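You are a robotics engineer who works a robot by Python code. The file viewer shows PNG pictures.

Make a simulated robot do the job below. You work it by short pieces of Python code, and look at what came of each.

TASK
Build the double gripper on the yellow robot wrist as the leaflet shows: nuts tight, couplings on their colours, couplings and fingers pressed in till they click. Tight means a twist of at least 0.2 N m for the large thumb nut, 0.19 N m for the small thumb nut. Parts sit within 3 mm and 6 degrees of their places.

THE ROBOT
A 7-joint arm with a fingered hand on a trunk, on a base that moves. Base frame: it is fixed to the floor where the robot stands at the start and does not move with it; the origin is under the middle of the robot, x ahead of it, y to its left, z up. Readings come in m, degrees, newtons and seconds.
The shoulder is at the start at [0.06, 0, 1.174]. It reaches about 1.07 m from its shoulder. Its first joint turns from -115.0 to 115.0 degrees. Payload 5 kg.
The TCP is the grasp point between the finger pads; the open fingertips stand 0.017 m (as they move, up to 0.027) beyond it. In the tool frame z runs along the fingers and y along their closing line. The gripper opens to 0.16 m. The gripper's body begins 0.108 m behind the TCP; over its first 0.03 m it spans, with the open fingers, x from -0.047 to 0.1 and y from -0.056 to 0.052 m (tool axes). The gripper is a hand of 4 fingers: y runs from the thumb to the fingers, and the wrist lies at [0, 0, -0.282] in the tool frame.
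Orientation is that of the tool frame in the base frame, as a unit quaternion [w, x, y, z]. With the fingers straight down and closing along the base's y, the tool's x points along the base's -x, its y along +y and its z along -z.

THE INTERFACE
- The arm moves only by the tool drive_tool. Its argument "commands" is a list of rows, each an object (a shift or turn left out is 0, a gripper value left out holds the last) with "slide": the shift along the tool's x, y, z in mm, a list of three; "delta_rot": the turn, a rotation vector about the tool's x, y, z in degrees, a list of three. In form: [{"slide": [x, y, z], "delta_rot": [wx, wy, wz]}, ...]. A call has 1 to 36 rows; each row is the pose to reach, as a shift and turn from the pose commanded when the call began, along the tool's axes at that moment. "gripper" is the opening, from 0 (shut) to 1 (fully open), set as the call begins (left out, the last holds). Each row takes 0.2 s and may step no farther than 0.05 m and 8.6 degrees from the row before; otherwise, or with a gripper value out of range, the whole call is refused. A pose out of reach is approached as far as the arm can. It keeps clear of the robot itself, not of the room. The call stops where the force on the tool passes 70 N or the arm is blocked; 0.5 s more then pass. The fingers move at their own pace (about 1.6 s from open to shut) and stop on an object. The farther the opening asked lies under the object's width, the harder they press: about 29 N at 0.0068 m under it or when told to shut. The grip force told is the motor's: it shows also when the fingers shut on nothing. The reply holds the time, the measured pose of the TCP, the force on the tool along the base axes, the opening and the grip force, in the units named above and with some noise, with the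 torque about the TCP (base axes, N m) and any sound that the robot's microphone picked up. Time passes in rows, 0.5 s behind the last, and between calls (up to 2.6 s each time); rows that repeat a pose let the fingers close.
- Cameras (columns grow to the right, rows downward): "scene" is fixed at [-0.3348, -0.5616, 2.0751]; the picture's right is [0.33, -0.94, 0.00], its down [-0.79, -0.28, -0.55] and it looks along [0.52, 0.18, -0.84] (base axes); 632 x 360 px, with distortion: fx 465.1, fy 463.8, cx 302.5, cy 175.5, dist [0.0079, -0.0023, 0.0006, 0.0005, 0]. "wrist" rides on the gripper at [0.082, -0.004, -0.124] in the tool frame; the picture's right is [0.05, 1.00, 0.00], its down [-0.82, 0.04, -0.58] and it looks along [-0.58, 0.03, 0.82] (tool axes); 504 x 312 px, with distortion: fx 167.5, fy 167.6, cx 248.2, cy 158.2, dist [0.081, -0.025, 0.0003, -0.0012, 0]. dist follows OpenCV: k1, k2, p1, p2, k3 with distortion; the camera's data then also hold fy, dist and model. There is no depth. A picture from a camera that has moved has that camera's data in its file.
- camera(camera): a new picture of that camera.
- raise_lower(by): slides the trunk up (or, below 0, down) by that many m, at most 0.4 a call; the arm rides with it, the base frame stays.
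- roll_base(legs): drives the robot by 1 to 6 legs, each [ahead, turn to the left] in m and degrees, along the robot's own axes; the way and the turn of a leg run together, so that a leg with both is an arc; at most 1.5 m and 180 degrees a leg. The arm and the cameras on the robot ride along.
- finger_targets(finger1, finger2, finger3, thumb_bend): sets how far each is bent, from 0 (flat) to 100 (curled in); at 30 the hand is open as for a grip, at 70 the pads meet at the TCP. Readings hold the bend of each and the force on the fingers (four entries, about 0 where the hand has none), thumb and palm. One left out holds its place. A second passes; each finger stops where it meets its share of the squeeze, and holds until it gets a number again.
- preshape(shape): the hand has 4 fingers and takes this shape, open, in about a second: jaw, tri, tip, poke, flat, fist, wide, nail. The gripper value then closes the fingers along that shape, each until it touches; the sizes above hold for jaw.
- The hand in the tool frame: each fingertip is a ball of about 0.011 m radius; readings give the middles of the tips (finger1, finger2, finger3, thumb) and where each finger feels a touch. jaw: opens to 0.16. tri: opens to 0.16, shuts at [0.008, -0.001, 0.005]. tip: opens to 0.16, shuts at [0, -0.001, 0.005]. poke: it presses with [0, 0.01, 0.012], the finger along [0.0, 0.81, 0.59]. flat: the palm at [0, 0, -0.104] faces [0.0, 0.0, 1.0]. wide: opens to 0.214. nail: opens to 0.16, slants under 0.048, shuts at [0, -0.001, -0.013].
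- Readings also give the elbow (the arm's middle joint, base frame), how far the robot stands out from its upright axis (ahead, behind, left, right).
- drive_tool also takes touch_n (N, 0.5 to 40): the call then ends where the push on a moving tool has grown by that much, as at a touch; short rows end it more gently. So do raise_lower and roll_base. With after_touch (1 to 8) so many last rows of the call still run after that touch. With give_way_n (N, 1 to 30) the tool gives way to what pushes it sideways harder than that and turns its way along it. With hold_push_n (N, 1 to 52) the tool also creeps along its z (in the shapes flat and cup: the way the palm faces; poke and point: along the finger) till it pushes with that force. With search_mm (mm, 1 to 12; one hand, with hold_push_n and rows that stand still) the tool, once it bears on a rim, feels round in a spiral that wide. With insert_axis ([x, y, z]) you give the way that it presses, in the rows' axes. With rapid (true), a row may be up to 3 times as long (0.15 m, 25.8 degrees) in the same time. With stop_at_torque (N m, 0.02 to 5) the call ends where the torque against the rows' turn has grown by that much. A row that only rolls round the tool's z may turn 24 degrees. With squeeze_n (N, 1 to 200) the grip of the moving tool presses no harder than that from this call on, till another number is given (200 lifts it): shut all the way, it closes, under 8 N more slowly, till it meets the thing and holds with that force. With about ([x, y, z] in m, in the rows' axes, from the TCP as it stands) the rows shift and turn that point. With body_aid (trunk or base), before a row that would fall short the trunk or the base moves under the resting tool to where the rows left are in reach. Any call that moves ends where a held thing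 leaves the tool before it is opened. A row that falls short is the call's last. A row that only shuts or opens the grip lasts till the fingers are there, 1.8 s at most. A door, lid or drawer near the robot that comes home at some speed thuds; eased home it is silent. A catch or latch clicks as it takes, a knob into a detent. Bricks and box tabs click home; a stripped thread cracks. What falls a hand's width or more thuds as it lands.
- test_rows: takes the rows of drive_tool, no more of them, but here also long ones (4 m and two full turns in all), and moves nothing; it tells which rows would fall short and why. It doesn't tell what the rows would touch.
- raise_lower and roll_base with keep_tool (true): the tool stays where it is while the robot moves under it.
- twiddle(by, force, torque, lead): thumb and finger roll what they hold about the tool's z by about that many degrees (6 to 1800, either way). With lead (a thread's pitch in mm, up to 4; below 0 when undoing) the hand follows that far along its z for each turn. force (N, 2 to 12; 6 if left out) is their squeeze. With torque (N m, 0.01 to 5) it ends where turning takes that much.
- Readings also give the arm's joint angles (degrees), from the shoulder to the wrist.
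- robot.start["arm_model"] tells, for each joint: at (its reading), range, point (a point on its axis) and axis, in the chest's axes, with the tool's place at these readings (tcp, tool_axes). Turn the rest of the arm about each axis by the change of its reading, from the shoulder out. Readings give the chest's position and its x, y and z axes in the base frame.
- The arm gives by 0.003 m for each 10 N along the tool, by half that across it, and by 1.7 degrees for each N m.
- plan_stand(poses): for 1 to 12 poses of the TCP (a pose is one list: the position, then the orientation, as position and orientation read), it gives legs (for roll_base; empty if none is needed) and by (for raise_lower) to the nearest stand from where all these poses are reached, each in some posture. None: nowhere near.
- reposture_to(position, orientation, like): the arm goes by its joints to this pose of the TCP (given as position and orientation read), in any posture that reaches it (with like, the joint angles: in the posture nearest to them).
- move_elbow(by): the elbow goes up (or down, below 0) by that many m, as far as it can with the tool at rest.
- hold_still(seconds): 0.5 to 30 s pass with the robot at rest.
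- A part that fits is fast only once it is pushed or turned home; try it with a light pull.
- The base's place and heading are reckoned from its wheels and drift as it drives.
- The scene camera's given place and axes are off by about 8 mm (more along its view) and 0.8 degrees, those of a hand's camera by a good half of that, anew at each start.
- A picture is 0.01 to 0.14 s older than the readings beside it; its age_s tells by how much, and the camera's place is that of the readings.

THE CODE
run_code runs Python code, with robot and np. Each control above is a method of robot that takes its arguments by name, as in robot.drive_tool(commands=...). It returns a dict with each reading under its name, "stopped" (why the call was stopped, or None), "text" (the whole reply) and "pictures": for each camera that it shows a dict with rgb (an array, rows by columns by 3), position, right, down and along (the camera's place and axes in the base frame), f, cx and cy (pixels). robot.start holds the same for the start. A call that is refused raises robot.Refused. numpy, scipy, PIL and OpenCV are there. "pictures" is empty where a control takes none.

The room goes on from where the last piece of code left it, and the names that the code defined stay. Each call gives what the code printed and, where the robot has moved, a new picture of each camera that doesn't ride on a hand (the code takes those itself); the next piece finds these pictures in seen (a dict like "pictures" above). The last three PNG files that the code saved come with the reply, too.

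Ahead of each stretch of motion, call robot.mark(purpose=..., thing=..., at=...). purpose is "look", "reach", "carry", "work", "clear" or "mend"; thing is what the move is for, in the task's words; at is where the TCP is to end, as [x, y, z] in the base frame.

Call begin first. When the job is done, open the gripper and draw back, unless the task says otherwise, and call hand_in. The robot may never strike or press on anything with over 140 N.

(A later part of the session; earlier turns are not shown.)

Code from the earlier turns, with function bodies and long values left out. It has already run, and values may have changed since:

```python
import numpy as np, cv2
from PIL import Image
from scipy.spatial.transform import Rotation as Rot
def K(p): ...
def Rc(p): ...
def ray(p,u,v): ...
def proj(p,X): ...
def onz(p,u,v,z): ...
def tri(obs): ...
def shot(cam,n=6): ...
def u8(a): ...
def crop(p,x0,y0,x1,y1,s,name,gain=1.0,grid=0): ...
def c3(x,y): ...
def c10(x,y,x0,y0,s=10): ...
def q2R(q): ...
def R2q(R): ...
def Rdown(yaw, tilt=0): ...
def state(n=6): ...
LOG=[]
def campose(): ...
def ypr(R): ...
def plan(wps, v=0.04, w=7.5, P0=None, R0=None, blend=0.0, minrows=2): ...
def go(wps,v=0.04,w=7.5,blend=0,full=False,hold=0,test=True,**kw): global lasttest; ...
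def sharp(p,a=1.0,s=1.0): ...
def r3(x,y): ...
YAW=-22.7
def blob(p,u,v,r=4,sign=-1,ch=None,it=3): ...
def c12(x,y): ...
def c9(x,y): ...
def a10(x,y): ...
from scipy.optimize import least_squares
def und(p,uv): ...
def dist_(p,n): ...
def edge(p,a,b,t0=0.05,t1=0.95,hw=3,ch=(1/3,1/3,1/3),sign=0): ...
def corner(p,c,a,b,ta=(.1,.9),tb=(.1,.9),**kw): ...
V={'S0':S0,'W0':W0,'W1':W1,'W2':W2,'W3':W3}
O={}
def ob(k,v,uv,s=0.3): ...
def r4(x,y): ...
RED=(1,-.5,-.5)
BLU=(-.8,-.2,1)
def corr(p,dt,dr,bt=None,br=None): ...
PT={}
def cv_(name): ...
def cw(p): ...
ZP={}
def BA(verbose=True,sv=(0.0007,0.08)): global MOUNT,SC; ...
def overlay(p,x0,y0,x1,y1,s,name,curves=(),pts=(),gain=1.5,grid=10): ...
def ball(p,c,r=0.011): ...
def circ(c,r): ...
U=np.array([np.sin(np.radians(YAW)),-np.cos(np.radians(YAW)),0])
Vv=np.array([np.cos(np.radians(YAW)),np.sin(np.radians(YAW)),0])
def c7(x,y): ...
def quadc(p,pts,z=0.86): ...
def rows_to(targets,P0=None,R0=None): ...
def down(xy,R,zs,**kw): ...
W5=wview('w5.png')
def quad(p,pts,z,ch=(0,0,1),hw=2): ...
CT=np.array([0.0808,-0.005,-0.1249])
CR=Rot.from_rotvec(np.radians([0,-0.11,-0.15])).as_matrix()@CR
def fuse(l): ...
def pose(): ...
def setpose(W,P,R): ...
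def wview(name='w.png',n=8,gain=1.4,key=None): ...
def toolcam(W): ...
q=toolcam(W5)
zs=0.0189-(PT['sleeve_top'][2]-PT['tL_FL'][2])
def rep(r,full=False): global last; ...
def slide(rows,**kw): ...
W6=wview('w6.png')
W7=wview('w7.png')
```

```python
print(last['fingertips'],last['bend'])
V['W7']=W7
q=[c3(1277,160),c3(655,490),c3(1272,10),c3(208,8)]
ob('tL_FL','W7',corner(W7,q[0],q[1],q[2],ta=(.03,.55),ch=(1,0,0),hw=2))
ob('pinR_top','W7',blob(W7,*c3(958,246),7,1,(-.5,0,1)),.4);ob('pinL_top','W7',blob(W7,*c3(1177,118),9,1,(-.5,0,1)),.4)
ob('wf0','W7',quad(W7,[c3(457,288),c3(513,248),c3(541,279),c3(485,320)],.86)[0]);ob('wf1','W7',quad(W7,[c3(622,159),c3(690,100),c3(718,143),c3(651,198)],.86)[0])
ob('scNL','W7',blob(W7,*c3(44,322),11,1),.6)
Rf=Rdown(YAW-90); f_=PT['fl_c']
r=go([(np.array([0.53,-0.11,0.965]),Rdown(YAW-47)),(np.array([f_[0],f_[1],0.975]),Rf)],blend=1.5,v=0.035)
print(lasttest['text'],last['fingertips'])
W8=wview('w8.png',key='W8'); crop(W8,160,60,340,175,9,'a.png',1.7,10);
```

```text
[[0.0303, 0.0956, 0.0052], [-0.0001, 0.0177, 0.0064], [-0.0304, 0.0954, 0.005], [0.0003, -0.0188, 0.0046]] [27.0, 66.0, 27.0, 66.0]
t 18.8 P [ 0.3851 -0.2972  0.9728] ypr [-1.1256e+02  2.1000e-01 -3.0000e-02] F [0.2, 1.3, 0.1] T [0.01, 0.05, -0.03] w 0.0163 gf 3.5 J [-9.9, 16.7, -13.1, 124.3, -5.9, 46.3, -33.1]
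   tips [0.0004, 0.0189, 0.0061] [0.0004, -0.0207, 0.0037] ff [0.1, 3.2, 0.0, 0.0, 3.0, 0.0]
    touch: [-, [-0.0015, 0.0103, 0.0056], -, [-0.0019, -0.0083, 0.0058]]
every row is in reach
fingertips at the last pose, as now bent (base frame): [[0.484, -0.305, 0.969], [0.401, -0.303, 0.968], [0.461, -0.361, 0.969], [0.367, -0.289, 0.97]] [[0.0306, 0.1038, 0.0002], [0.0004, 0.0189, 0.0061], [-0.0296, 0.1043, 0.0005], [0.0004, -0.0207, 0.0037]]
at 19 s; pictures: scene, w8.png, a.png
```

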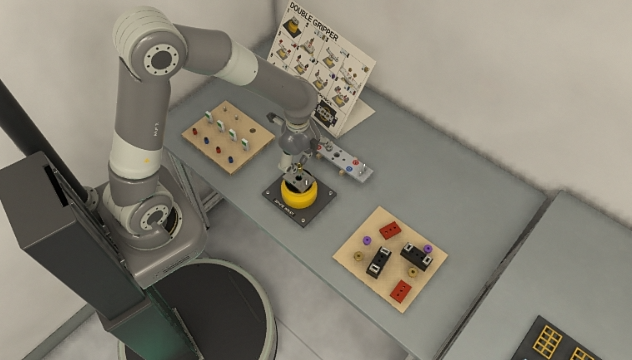

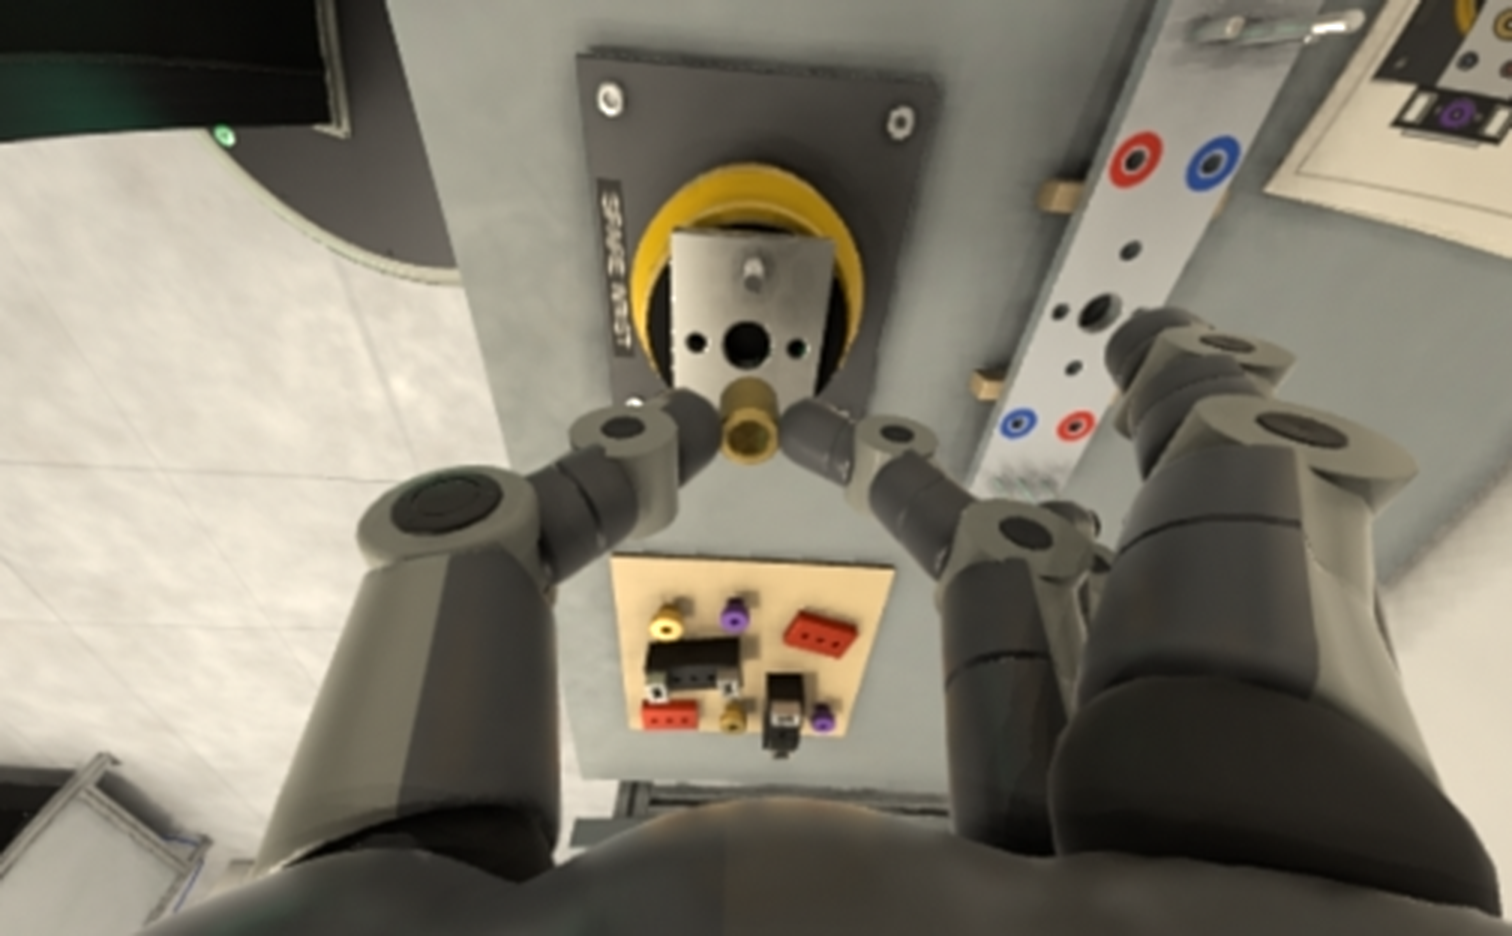

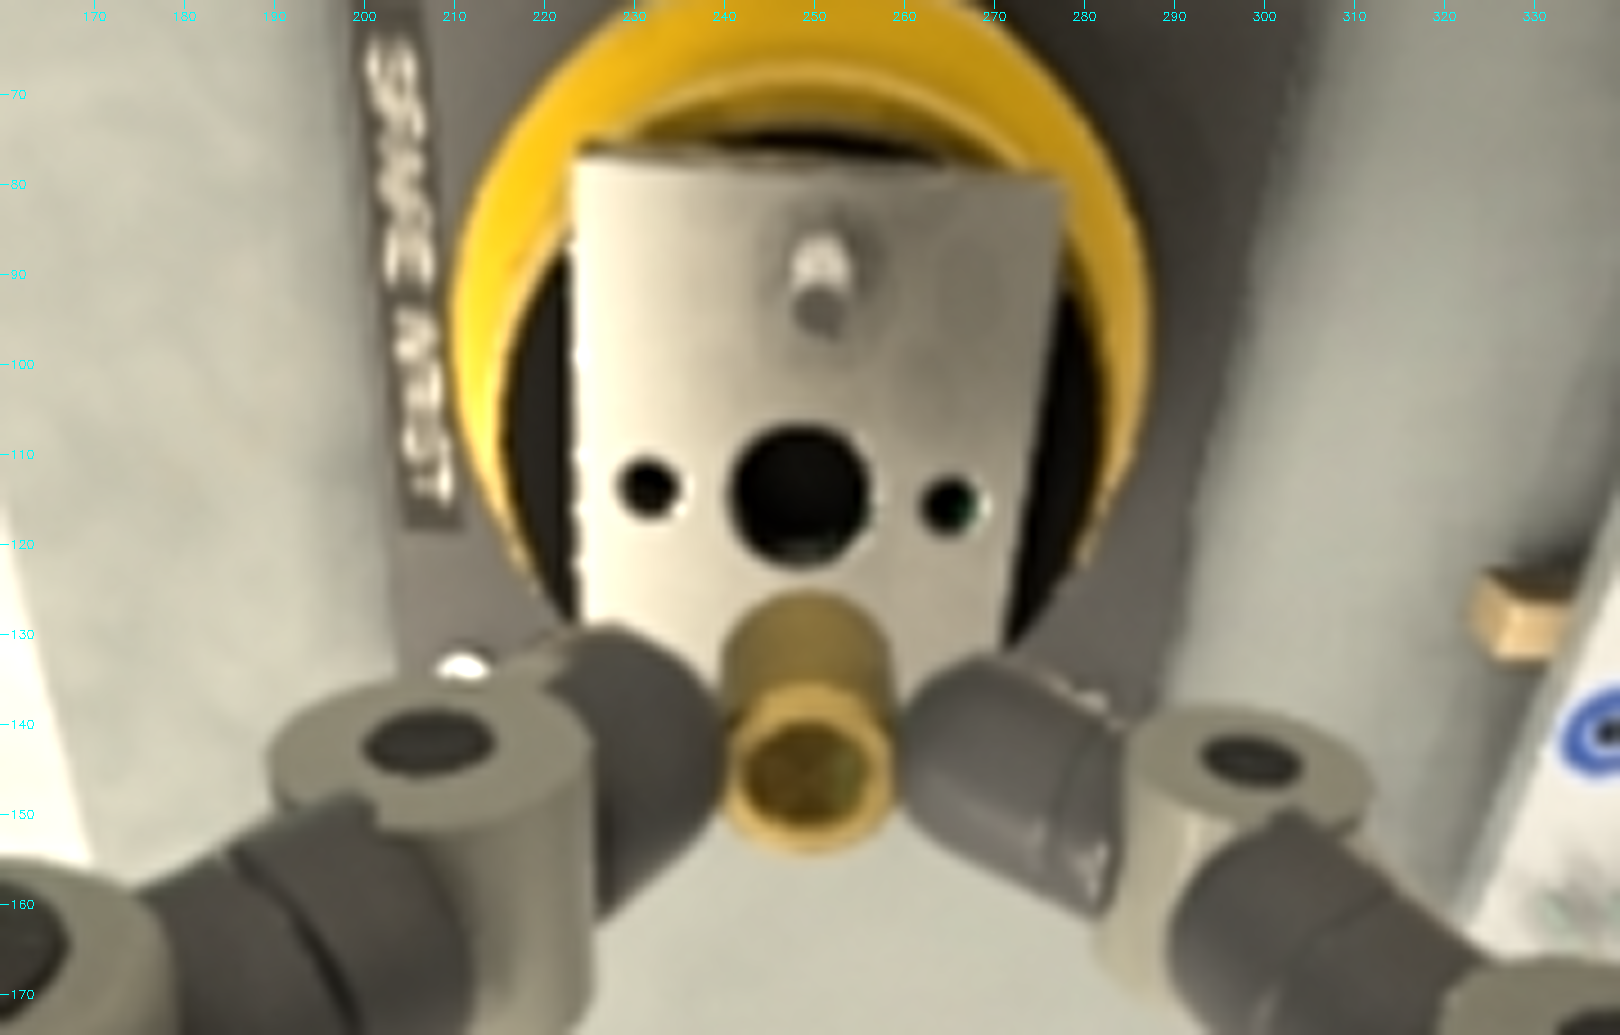

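```python
def sample(p,X,ch=None):
    uv=proj(p,X.reshape(-1,3)).reshape(X.shape[:-1]+(2,)).astype(np.float32)
    im=p['rgb'].astype(np.float32)
    if ch is not None: im=im@np.array(ch,np.float32)
    return cv2.remap(im,uv[...,0],uv[...,1],cv2.INTER_CUBIC,borderMode=cv2.BORDER_REPLICATE)
GR=(1/3,1/3,1/3)
def fitcirc(p,c,r,sign=-1,ch=GR,hw=0.002,ang=(0,360),fixr=False,it=3):
    # circle edge on a horizontal plane; sign=-1: inside darker than outside
    from scipy.ndimage import gaussian_filter1d as gf
    c=np.array(c,float); r0=r
    angs=ang if isinstance(ang,list) else [ang]
    t=np.radians(np.concatenate([np.arange(a,b,4.) for a,b in angs])); e=np.c_[np.cos(t),np.sin(t),0*t]
    for k in range(it):
        ss=np.linspace(max(r-hw,0.0003),r+hw,61); G=sample(p,c+e[:,None,:]*ss[None,:,None],ch)
        D=-sign*gf(G,3,axis=1,order=1,mode='nearest'); i=D.argmax(1); pts=c[:2]+e[:,:2]*ss[i][:,None]; wt=np.sqrt(np.clip(D.max(1)/np.median(D.max(1)),0.05,1.2))
        s=least_squares(lambda x:wt*(np.linalg.norm(pts-x[:2],axis=1)-(r0 if fixr else x[2]))*1e3,np.r_[c[:2],r],loss='soft_l1',f_scale=.2,x_scale=1e-3)
        c[:2]=s.x[:2]; r=r0 if fixr else s.x[2]
    return c,r,float(np.sqrt(np.mean(s.fun**2)))
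TYPES={'fl_c':(.0098,-1,GR),'fl_n':(.004,-1,GR),'fl_f':(.004,-1,GR),'ph_n':(.004,-1,GR),'ph_f':(.004,-1,GR),'ph_l':(.004,-1,GR),'ph_r':(.004,-1,GR),'ph_c':(.0098,-1,GR),
'redL':(.0115,1,RED),'redR':(.0115,1,RED),'blueL':(.0115,1,BLU),'blueR':(.0115,1,BLU),'scBL':(.006,1,GR),'scNL':(.006,1,GR),'scNR':(.006,1,GR),'scBR':(.006,1,GR)}
def auto(v,keys,s=0.25):
    q=cv_(v)
    for k in keys:
        r,sg,ch=TYPES[k]; c,rr,e=fitcirc(q,PT[k],r,sg,ch,hw=0.003); c,rr,e=fitcirc(q,c,rr,sg,ch,hw=0.0015)
        ob(k,v,proj(q,c)[0],s if k[:2]!='sc' else .5); print(k,'d',((c-PT[k])*1e3).round(1)[:2],'r',round(rr*1e3,2),'e',round(e,2))
auto('W8',['fl_c','fl_n','fl_f','ph_n','ph_l','ph_r','redL','redR','blueL','blueR','scBL','scNL'])
ob('lfBR','W8',corner(W8,c3(1264,191),c3(1500,258),c3(1385,5),hw=2.5),.4)
ob('tR_NL','W8',corner(W8,c3(611,557),c3(894,569),c3(630,725),ch=(1,0,0),hw=2),.4);ob('tR_FL','W8',corner(W8,c3(894,569),c3(611,557),c3(846,735),ch=(1,0,0),hw=2),.4)
BA(verbose=['fl','ph','red','blue','sleeve','pin','tR','tL'],sv=(0.0006,0.1))
q=toolcam(W8); print('cam',q['position'])
zt=0.0189-(PT['sleeve_top'][2]-PT['tL_FL'][2])
for W in (W6,W7,W8):
    q=toolcam(W); print(fitcirc(q,[0,0,zt],.006,-1,GR,hw=.0015))
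print(fitcirc(q,[0,0,zt],.009,1,(1,0,-1),hw=.0015,ang=(120,240)))
for L_ in (0.020,0.022,0.024,0.026): print(L_,fitcirc(q,[0,0,zt+L_],.0095,1,(1,0,-1),hw=.002,ang=(-80,80)))
```

```text
fl_c d [1.4 1.3] r 9.83 e 0.38
fl_n d [1.3 1.1] r 4.01 e 0.34
fl_f d [1.3 1. ] r 3.84 e 0.31
ph_n d [1.5 1.4] r 3.95 e 0.41
ph_l d [1.3 1.6] r 4.32 e 0.31
ph_r d [1.5 1.6] r 4.05 e 0.39
redL d [1.5 1.5] r 10.14 e 0.38
redR d [1.6 0.5] r 10.31 e 0.6
blueL d [1.  1.6] r 10.18 e 0.37
blueR d [1.4 0.6] r 10.32 e 0.54
scBL d [2.  1.2] r 5.68 e 0.3
scNL d [1.7 0.9] r 5.25 e 0.29
cost 37.6 mount mm [0.5 4.4 1.4] +- [0.7 0.8 0.7] deg [ 0.01 -0.14  0.36] +- [0.11 0.11 0.11] tool-frame mm [-4.4  0.7 -1.4]
S0 27 rms 0.2   []
W0 22 rms 0.22 [ 1.6 -3.4  0. ] [-0.04  0.02 -0.39] []
W1 28 rms 0.11 [ 0.5  0.2 -0. ] [ 0.05 -0.06  0.02] []
W2 2 rms 0.03 [0.1 0.  0. ] [ 0.02 -0.02 -0.01] []
W3 16 rms 0.16 [-0.1 -0.2 -0.3] [-0.06  0.04  0.  ] []
W4 7 rms 0.24 [-0.   0.2  0.4] [ 0.03 -0.02  0.07] []
W5 7 rms 0.24 [ 0.2 -0.2 -0.7] [-0.05  0.01 -0.03] []
W7 6 rms 0.21 [-0.4  0.4  0.7] [ 0.03 -0.01 -0.03] []
W8 15 rms 0.13 [-0.2 -0.3 -0. ] [-0.01 -0.01 -0.03] []
tL_NL [0.4834 0.1674 0.8157] [1.1 1.  0.5]
tL_FL [0.6762 0.0834 0.8157] [0.9 1.  0.5]
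tL_FR [ 0.5763 -0.1459  0.8157] [0.8 0.9 0.5]
ph_c [ 0.554  -0.3699  0.8289] [1.2 1.1 1. ]
ph_n [ 0.5357 -0.362   0.829 ] [1.1 0.9 1. ]
ph_f [ 0.5727 -0.3783  0.8289] [1.1 1.  1. ]
ph_l [ 0.5664 -0.3428  0.829 ] [1.1 0.9 1. ]
ph_r [ 0.5425 -0.3976  0.829 ] [1.1 1.  1. ]
redL [ 0.5651 -0.3033  0.829 ] [1.  0.8 1. ]
blueL [ 0.5965 -0.3168  0.8289] [1.1 0.9 1. ]
redR [ 0.5438 -0.4378  0.829 ] [1.2 1.1 1. ]
blueR [ 0.5127 -0.4241  0.8289] [1.2 1.  1. ]
fl_c [ 0.3849 -0.2961  0.9008] [0.9 0.8 1.3]
fl_n [ 0.3662 -0.288   0.9008] [0.9 0.8 1.3]
fl_f [ 0.4036 -0.3042  0.9008] [0.9 0.8 1.3]
tR_FL [ 0.4223 -0.547   0.8067] [1.5 1.5 1.5]
tR_NL [ 0.213  -0.4551  0.8067] [1.4 1.4 1.5]
sleeve_top [ 0.5738 -0.0626  0.8294] [0.7 0.8 1.1]
pinR_top [0.6047 0.0104 0.8325] [0.9 0.8 1.2]
pinL_top [0.63   0.0655 0.8326] [1.  1.  1.2]
cam [ 0.07641359 -0.00427334 -0.12625548]
(array([-1.65918524e-03,  6.20120944e-05,  5.18288943e-03]), np.float64(0.006344388821065828), 0.44724038448048165)
(array([-0.00281574,  0.00018989,  0.00518289]), np.float64(0.006437416928782609), 0.4520116887340007)
(array([-0.0027411 ,  0.00025385,  0.00518289]), np.float64(0.00638767860604113), 0.3311408198282389)
(array([-1.38737842e-03,  6.36116902e-05,  5.18288943e-03]), np.float64(0.010439428563264005), 0.3353079959506974)
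0.02 (array([0.0011131 , 0.00049382, 0.02518289]), np.float64(0.0076060628072920355), 0.2937390091765911)
0.022 (array([0.0002958 , 0.0004597 , 0.02718289]), np.float64(0.00753990963984815), 0.3328650814764353)
0.024 (array([-0.00089185,  0.00043108,  0.02918289]), np.float64(0.007684044074141388), 0.323868584712154)
0.026 (array([-0.00106116,  0.0004764 ,  0.03118289]), np.float64(0.007109594935581086), 0.33208655446467705)
at 19 s; pictures: none, as the robot has not moved
```

```python
def cur(W):
    # camera of a view in the frame of the hand's pose reading (no per-view correction)
    return cw(W)
off=np.array([-0.0025,0.0002,0])
hole=fitcirc(cw(W8),PT['fl_c'],.0098)[0]; print(hole)
Pt=hole-Rf@off; Pt[2]=0.936
r=go([(Pt,Rf)],v=0.015,test=False)
W9=wview('w9.png',key='W9')
q=toolcam(W9); zf=W9['P'][2]-PT['fl_c'][2]
a=fitcirc(q,[-0.002,-0.02,zf],.004,hw=.003,ang=(-90,90));b=fitcirc(q,[-0.002,0.02,zf],.004,hw=.003,ang=(-90,90)); print(a,b)
overlay(q,200,100,300,165,14,'a.png',[(circ(off+[0,0,zf],.0098),(0,255,0)),(circ(off+[0,0,zt+.0235],.0098),(255,0,0)),(circ(off+[0,0,zt],.0098),(255,0,0)),(circ(off+[0,-.0203,zf],.004),(0,255,0)),(circ(off+[0,.0203,zf],.004),(0,255,0))],gain=1.7)
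```

```text
[ 0.38509184 -0.29576329  0.90076044]
t 20.3 P [ 0.386  -0.2927  0.9373] ypr [-112.5     0.19   -0.13] F [0.7, 0.0, 0.8] T [-0.02, -0.01, 0.02] w 0.0163 gf 3.7 J [-9.4, 20.8, -11.9, 125.6, -2.7, 40.1, -32.1]
   tips [0.0004, 0.0189, 0.0061] [0.0004, -0.0207, 0.0037] ff [0.0, 3.0, 0.1, 0.0, 3.0, 0.0]
    touch: [-, [-0.0019, 0.0115, 0.0055], -, [-0.0029, -0.0092, 0.0063]]
(array([-0.00382387, -0.02035715,  0.03655667]), np.float64(0.004473162494602794), 0.4754298927596067) (array([-0.00417736,  0.02134789,  0.03655667]), np.float64(0.00412495517551007), 0.1331956833436373)
at 20 s; pictures: scene, w9.png, a.png
```

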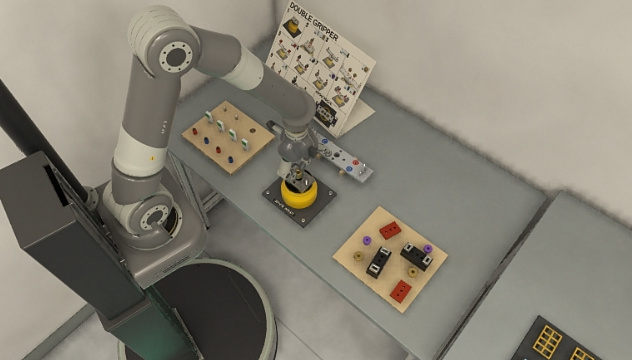

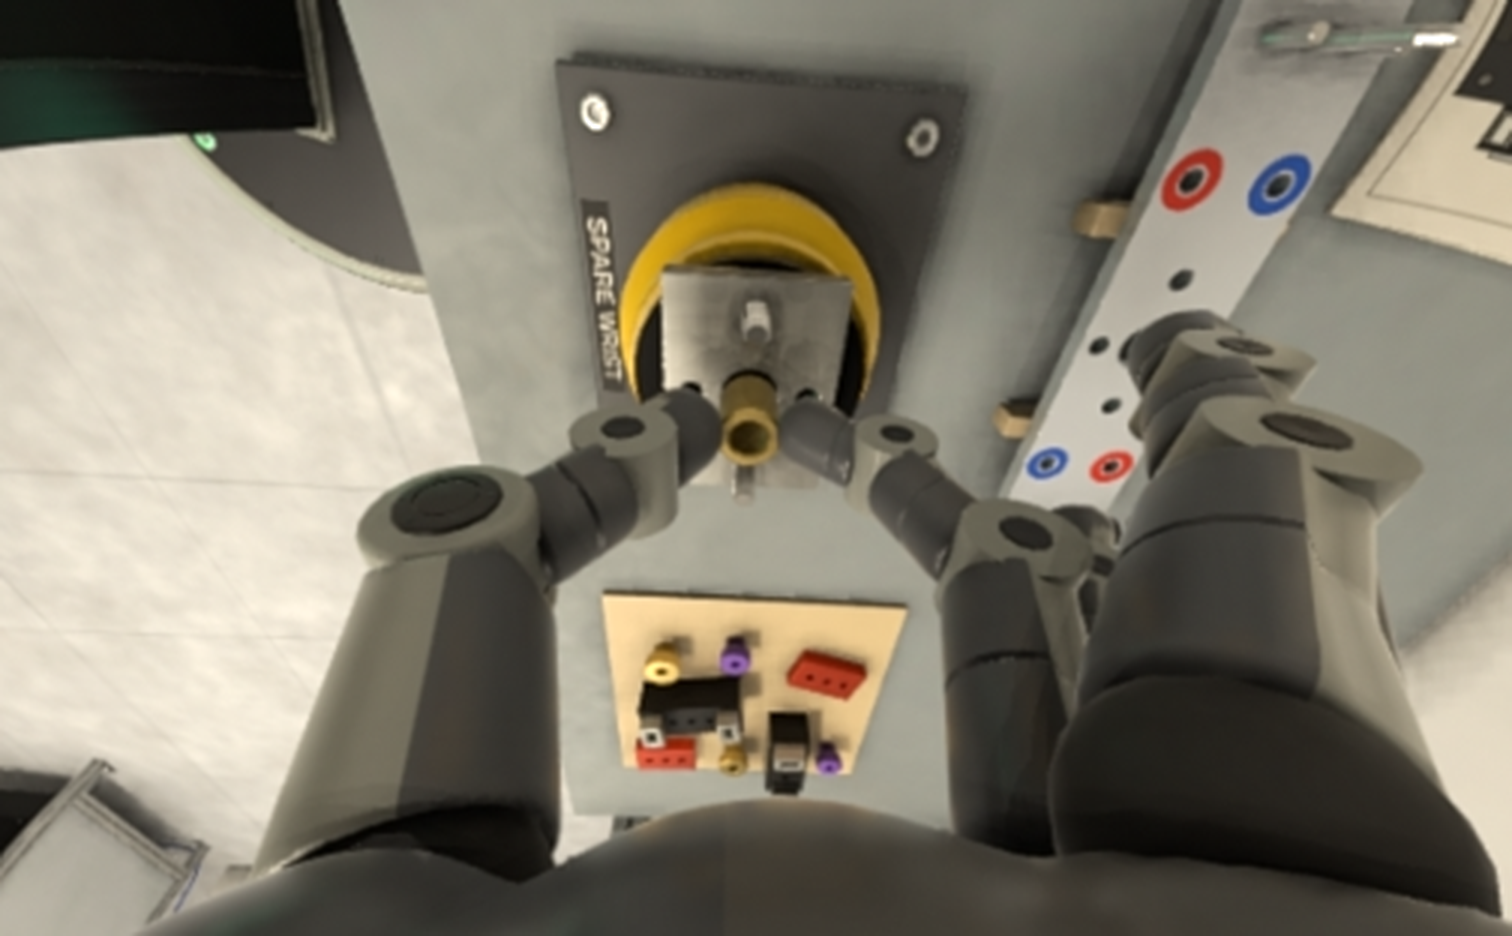

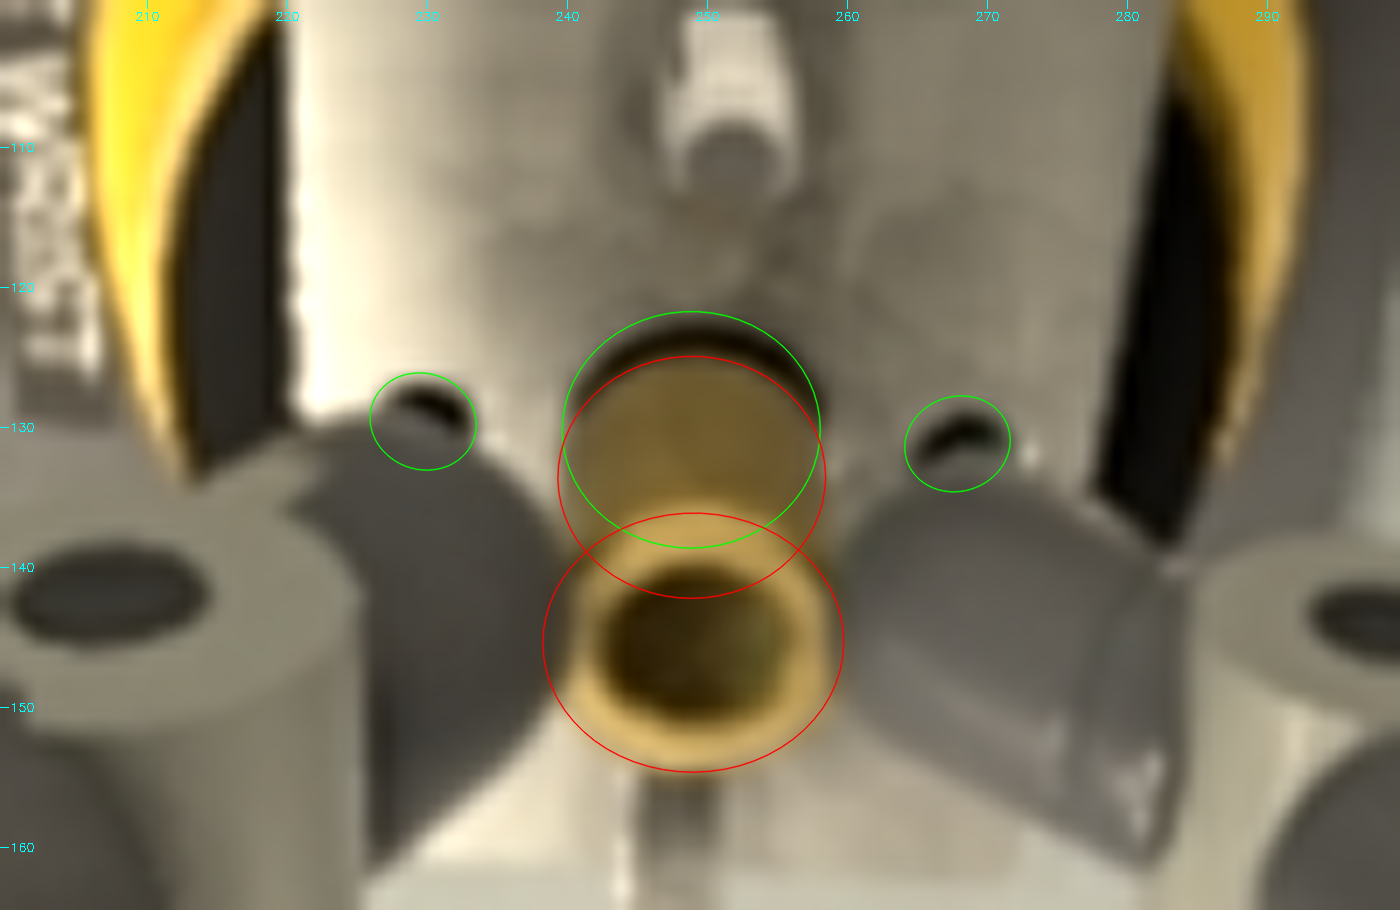

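```python
zs=[2,4,5.5,7,8.5,10,11.5,13,14.5,16,17,18,19]
r=slide([[-1.1,0.2,z] for z in zs],touch_n=2)
W10=wview('w10.png')
crop(W10,200,100,300,170,14,'a.png',1.7,10);
```

```text
t 22.8 P [ 0.3863 -0.2936  0.9253] ypr [-1.1242e+02  1.8000e-01 -4.0000e-02] F [0.9, 0.1, 2.4] T [-0.03, -0.03, 0.01] w 0.0132 gf 5.2 J [-8.8, 22.3, -11.4, 125.7, -1.5, 38.1, -32.2]
   tips [0.0003, 0.0137, 0.0051] [-0.0001, -0.0158, 0.003] ff [0.0, 2.9, 0.1, 0.0, 1.6, 0.1]
    touch: [-, [-0.0009, 0.0095, 0.011], -, [-0.0027, -0.0083, 0.0116]]
    stopped in row 10: the force on the tool changed by as much as was asked; the commanded pose now lies on the row's line, as far along as the tool got
at 23 s; pictures: scene, w10.png, a.png
```

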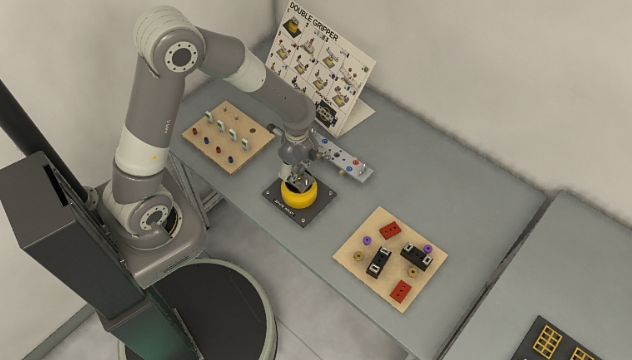

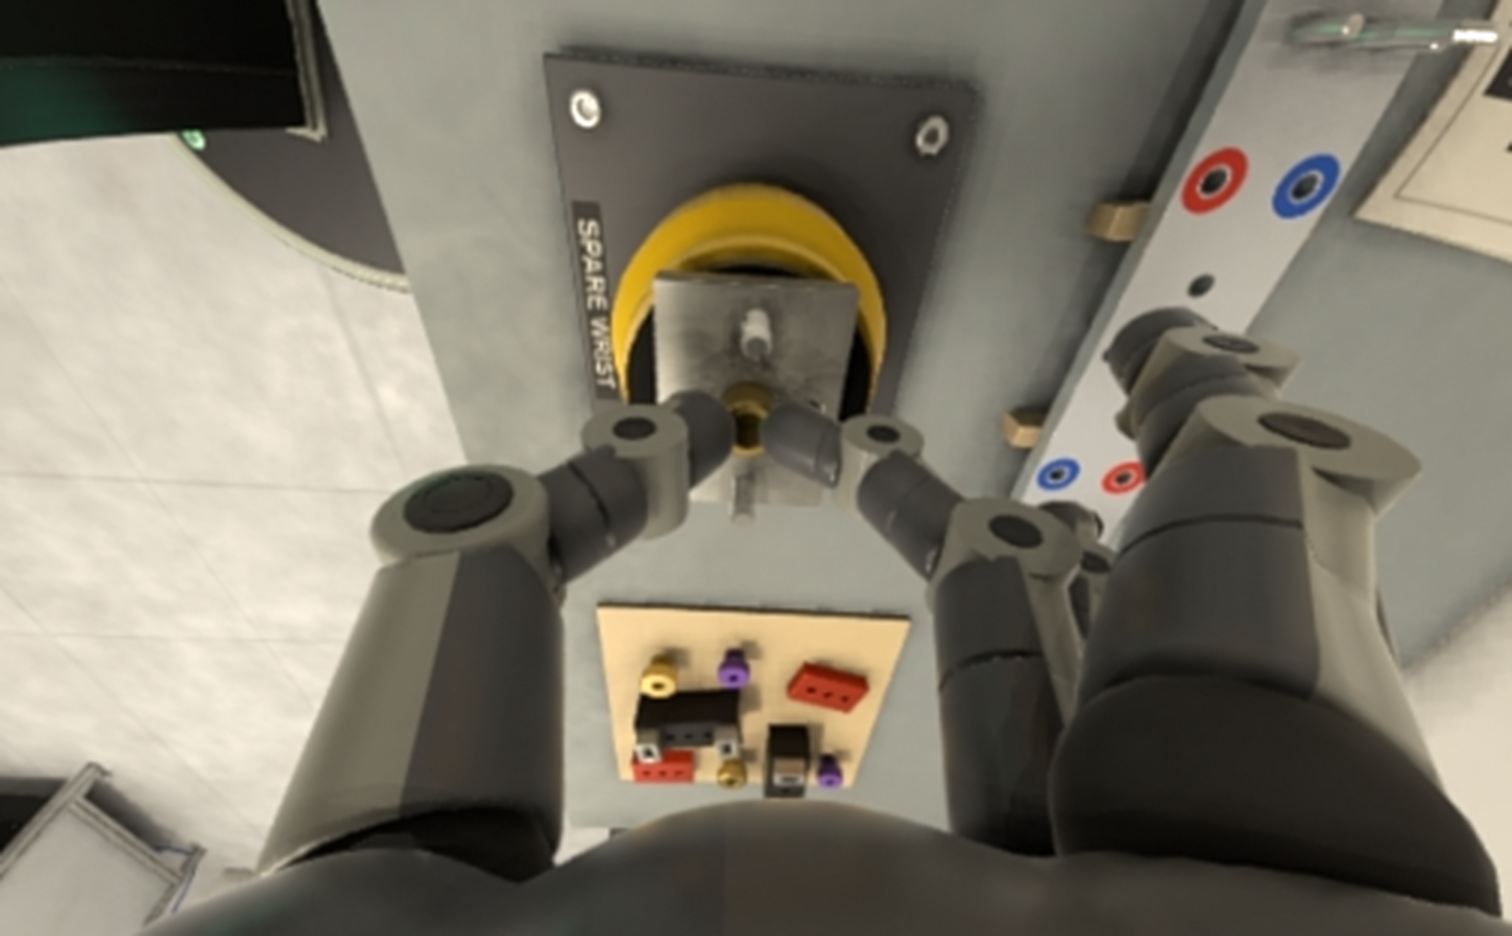

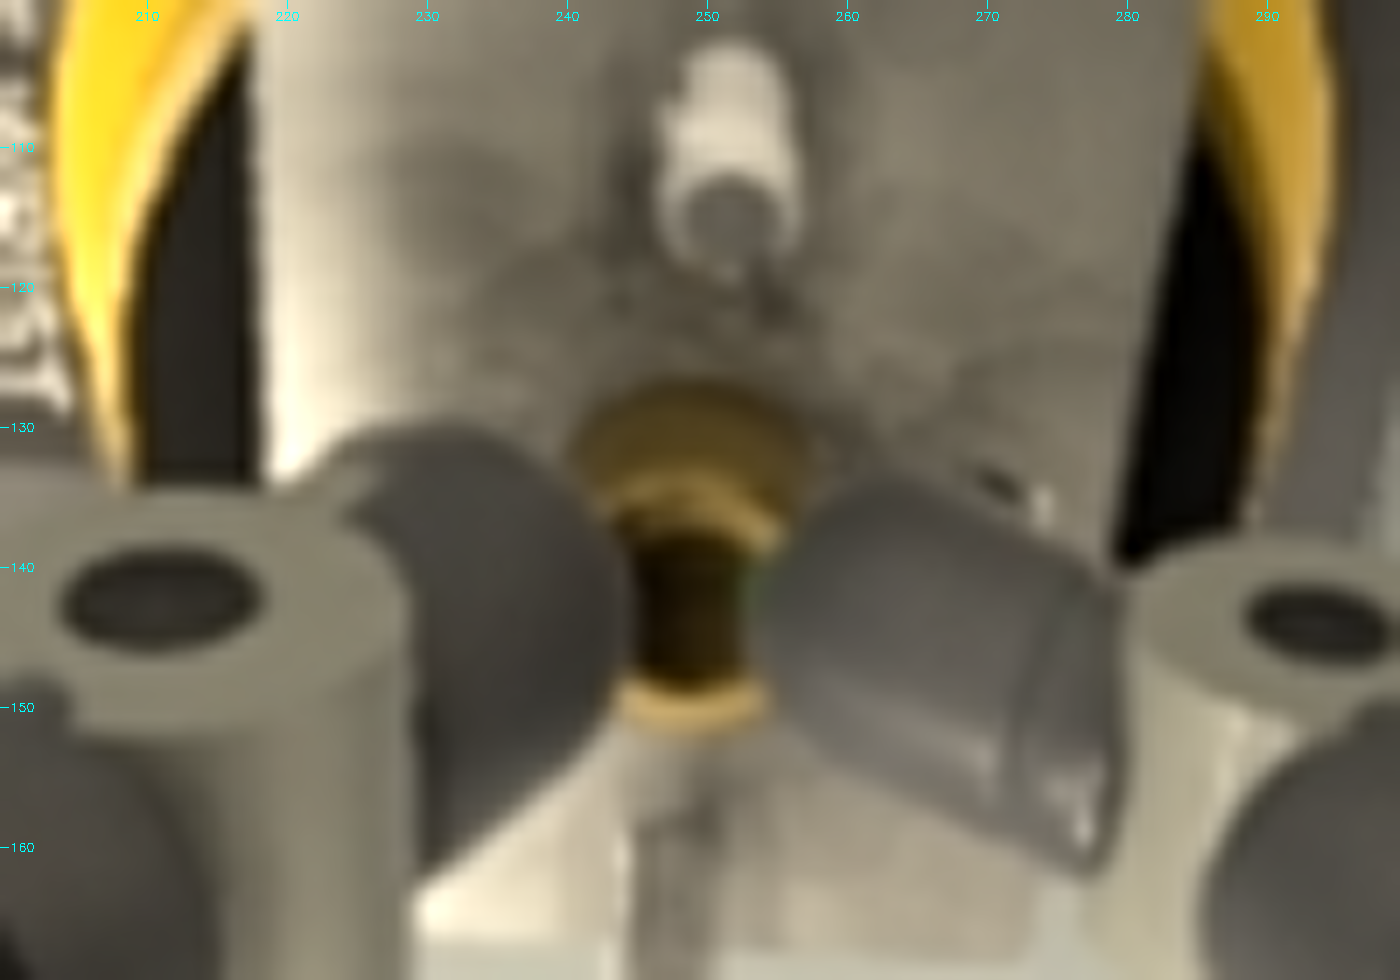

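```python
robot.mark(purpose='clear',thing='brass sleeve',at=[0.386,-0.294,0.97])
r=slide([[0,0,-1],[0,0,-4],[0,0,-12]],gripper=0.19)
Rw=Rdown(YAW); p_=PT['pinR_top']; P0,_=pose()
robot.mark(purpose='reach',thing='dowel pin',at=[p_[0],p_[1],0.836])
PIN_OFF=np.array([0,0.0,0])
r=go([(P0+[0.01,0.015,0.035],Rdown(YAW-84)),(np.array([p_[0]-0.02,p_[1]-0.03,0.93]),Rdown(YAW-5)),(np.array([p_[0],p_[1],0.862]),Rw)],blend=1.2,v=0.04)
print(lasttest['text'][:30])
W11=wview('w11.png',key='W11'); crop(W11,180,95,400,175,7,'a.png',1.7,10);
```

```text
t 23.9 P [ 0.3849 -0.2938  0.9367] ypr [-1.1259e+02  1.5000e-01 -1.1000e-01] F [0.8, 0.2, 0.1] T [-0.01, -0.02, 0.0] w 0.0283 gf 0.1 J [-9.1, 20.7, -11.8, 125.7, -2.6, 39.9, -32.2]
   tips [-0.0001, 0.0238, 0.0066] [-0.0003, -0.0261, 0.0037] ff [0.1, 0.0, 0.0, 0.1, 0.0, 0.1]
t 27.6 P [0.6042 0.0095 0.8606] ypr [-2.308e+01  2.000e-02 -2.300e-01] F [-0.1, 0.2, 0.6] T [0.04, -0.02, 0.01] w 0.0312 gf 0.0 J [-32.5, 43.0, 10.7, 100.5, -23.6, 43.9, -64.4]
   tips [-0.0004, 0.0258, 0.0057] [0.0, -0.0285, 0.0043] ff [0.1, 0.0, 0.1, 0.0, 0.0, 0.0]
every row is in reach
fingerti
at 28 s; pictures: scene, w11.png, a.png
```

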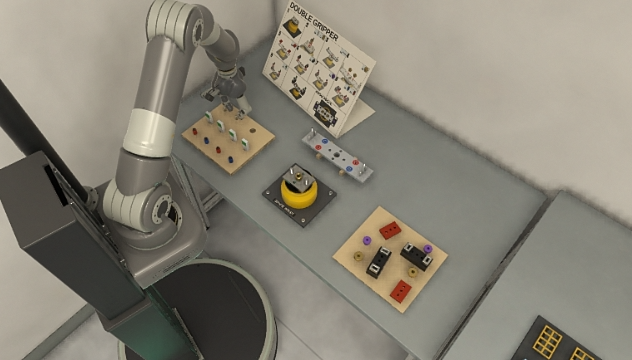

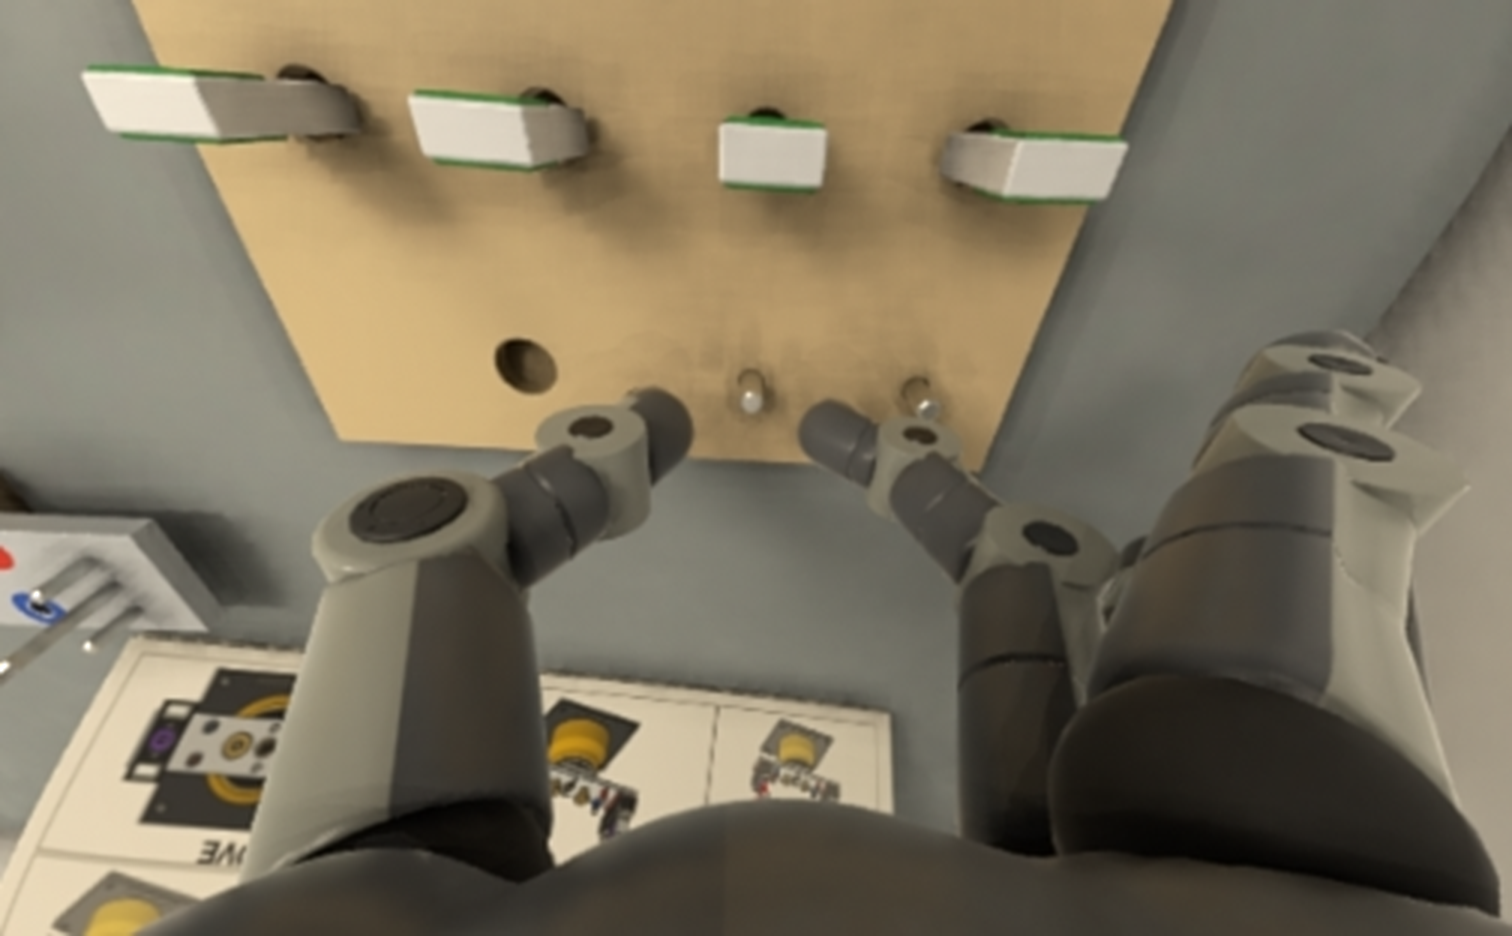

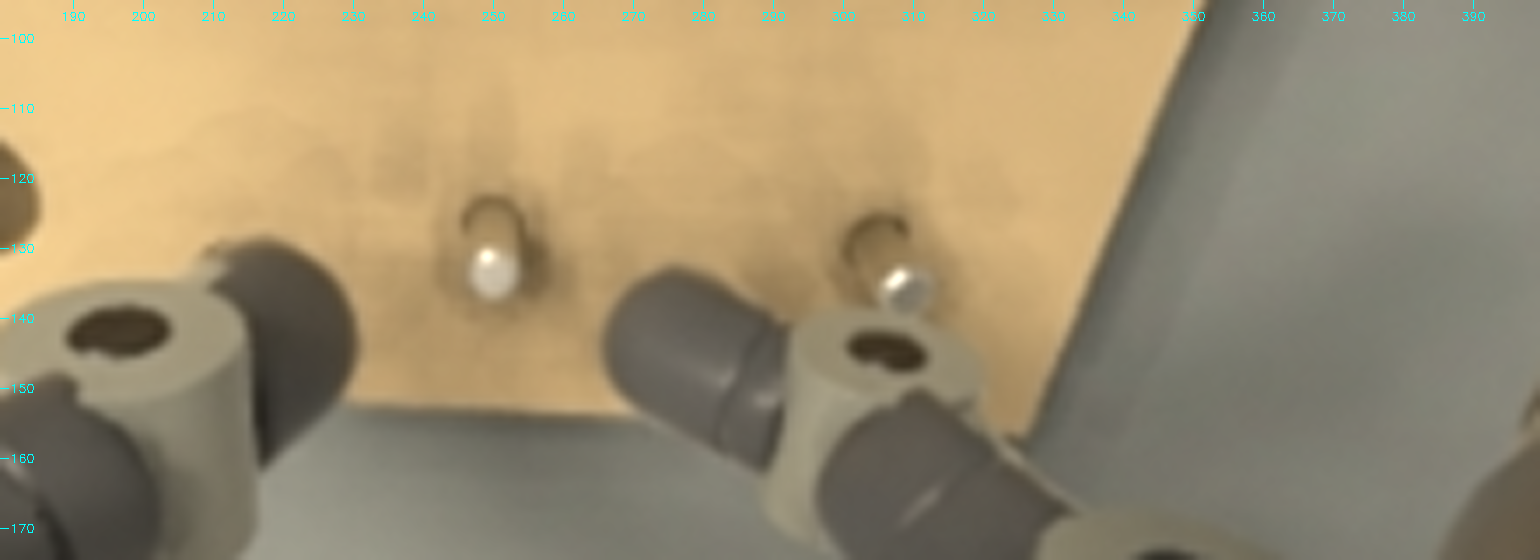

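```python
def c7b(x,y): return c10(x,y,180,95,7)
ob('pinR_top','W11',blob(W11,*c7b(493,272),6.5,1,(-.5,0,1)));ob('pinL_top','W11',blob(W11,*c7b(905,288),6.5,1,(-.5,0,1)),.4)
def wfquad(v,i,yaw=None):
    q=cv_(v); c=PT[f'wf{i}']; pts=[tuple(proj(q,c+U*a+Vv*b)[0]) for a,b in[(-.0105,-.005),(.0105,-.005),(.0105,.005),(-.0105,.005)]]
    m,cs=quad(V[v],pts,c[2],hw=2.5); ob(f'wf{i}',v,m); C=np.array([onz(q,*a,c[2]) for a in cs]); d=(C[1]-C[0]+C[2]-C[3])/2; e=(C[3]-C[0]+C[2]-C[1])/2
    print(f'wf{i}',((C.mean(0)-c)*1e3).round(1),'size',np.linalg.norm(d).round(4),np.linalg.norm(e).round(4),'yaw',(np.degrees(np.arctan2(d[1],d[0]))+90).round(1)); return C.mean(0),np.degrees(np.arctan2(d[1],d[0]))+90
for i in range(4): wfquad('W11',i)
ob('tL_FR','W11',corner(W11,c3(341,439),c3(540,448),c3(135,5),ta=(.05,.9),tb=(.05,.6),ch=(1,0,0),hw=2))
auto('W9',['ph_n','ph_l','ph_r','redL','redR','blueL','blueR','scBL','scNL'])
BA(verbose=['fl','pin','wf'],sv=(0.0006,0.1))
q=toolcam(W11); print('cam',q['position'])
pt=onz(q,*O['pinR_top']['W11'][:2],W11['P'][2]-PT['pinR_top'][2]); print('pin in tool',pt, W11['R'].T@(PT['pinR_top']-W11['P']))
print(fitcirc(q,[pt[0],pt[1],W11['P'][2]-0.8157],.004,-1,GR,hw=.0012,ang=(-100,100)))
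```

```text
wf0 [-0.6 -0.4  0. ] size 0.0212 0.0097 yaw -23.5
wf1 [-0.7 -0.3  0. ] size 0.0213 0.0098 yaw -22.8
wf2 [-0.5 -0.1  0. ] size 0.0217 0.0098 yaw -23.7
wf3 [-0.4  0.2  0. ] size 0.0219 0.0099 yaw -23.6
ph_n d [0.9 0.2] r 3.97 e 0.33
ph_l d [0.7 0.2] r 4.18 e 0.3
ph_r d [ 0.6 -0.1] r 4.04 e 0.38
redL d [1.  0.4] r 10.21 e 0.34
redR d [ 0.9 -0.1] r 10.3 e 0.5
blueL d [1.  0.2] r 10.1 e 0.3
blueR d [ 0.6 -0.1] r 10.16 e 0.5
scBL d [0.7 0.2] r 5.68 e 0.26
scNL d [0.2 0.2] r 5.14 e 0.24
cost 51.8 mount mm [0.5 4.4 1.8] +- [0.6 0.7 0.7] deg [-0.   -0.14  0.34] +- [0.1  0.1  0.11] tool-frame mm [-4.6  0.8 -1.1]
S0 27 rms 0.2   []
W0 22 rms 0.22 [ 1.4 -3.6  0. ] [-0.05  0.02 -0.39] []
W1 28 rms 0.11 [ 0.4  0.2 -0. ] [ 0.05 -0.05  0.03] []
W2 2 rms 0.03 [-0.   0.1 -0. ] [ 0.02 -0.01 -0.01] []
W3 16 rms 0.17 [-0.2 -0.2 -0.1] [-0.06  0.06  0.  ] []
W4 7 rms 0.16 [-0.1  0.2  0.4] [ 0.02 -0.02  0.06] []
W5 7 rms 0.32 [ 0.1 -0.2 -0.6] [-0.06  0.01 -0.04] [('pinR_top', [0.5, 0.9])]
W7 6 rms 0.27 [-0.5  0.4  0.7] [ 0.02  0.   -0.03] [('pinR_top', [0.8, 0.4])]
W8 15 rms 0.13 [-0.  -0.2  0.1] [-0.01 -0.03 -0.01] []
W9 9 rms 0.07 [-0.1 -0.2 -0.3] [-0.01  0.03 -0.02] []
W11 7 rms 0.52 [ 0.3 -0.  -0.2] [ 0.03 -0.02  0.02] [('pinR_top', [-0.3, -1.2]), ('pinL_top', [1.1, 1.0])]
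fl_c [ 0.3851 -0.2962  0.9008] [0.8 0.7 1.3]
fl_n [ 0.3664 -0.2881  0.9008] [0.8 0.7 1.3]
fl_f [ 0.4038 -0.3043  0.9008] [0.8 0.8 1.3]
pinR_top [0.6047 0.0102 0.8329] [0.7 0.7 1. ]
pinL_top [0.6295 0.065  0.8331] [0.9 0.8 1. ]
wf0 [ 0.4942 -0.0715  0.862 ] [0.5 0.6 0.8]
wf1 [ 0.518  -0.0169  0.8621] [0.5 0.6 0.8]
wf2 [0.5418 0.038  0.862 ] [0.6 0.6 0.8]
wf3 [0.5658 0.0929 0.862 ] [0.7 0.7 0.8]
cam [ 0.07621979 -0.00424238 -0.12600464]
pin in tool [-0.00127735  0.00106497  0.02761053] [-0.00018372  0.00092431  0.02760698]
(array([-0.00200484,  0.00135963,  0.04485726]), np.float64(0.005118281438151262), 0.15969787925315623)
at 28 s; pictures: none, as the robot has not moved
```

```python
dz=(W11['P'][2]-0.8355)*1e3
r=slide([[-1.0,1.1,z] for z in [4,10,16,dz-4,dz-1.5,dz]],touch_n=2)
W12=wview(None); q=toolcam(W12); zt_=W12['P'][2]-PT['pinR_top'][2]
uv=blob(W12,*proj(q,[0,0,zt_])[0],7,1,(-.5,0,1)); pt=onz(q,*uv,zt_); print('pin',pt)
overlay(q,200,110,300,170,12,'a.png',[(circ([0,0,zt_],.004),(0,255,0)),(circ([0,0,W12['P'][2]-.8157],.0045),(0,255,0))],gain=1.7)
```

```text
t 29.2 P [0.607  0.0106 0.8358] ypr [-23.09  -0.05  -0.15] F [0.5, -0.1, -0.6] T [-0.02, -0.01, 0.0] w 0.0312 gf 0.0 J [-33.1, 45.8, 10.2, 99.8, -23.6, 41.3, -62.9]
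   tips [-0.0004, 0.0258, 0.0057] [0.0, -0.0285, 0.0043] ff [0.0, 0.0, 0.1, 0.0, 0.0, 0.1]
pin [ 0.00061891 -0.00147897  0.00288333]
at 29 s; pictures: scene, a.png
```

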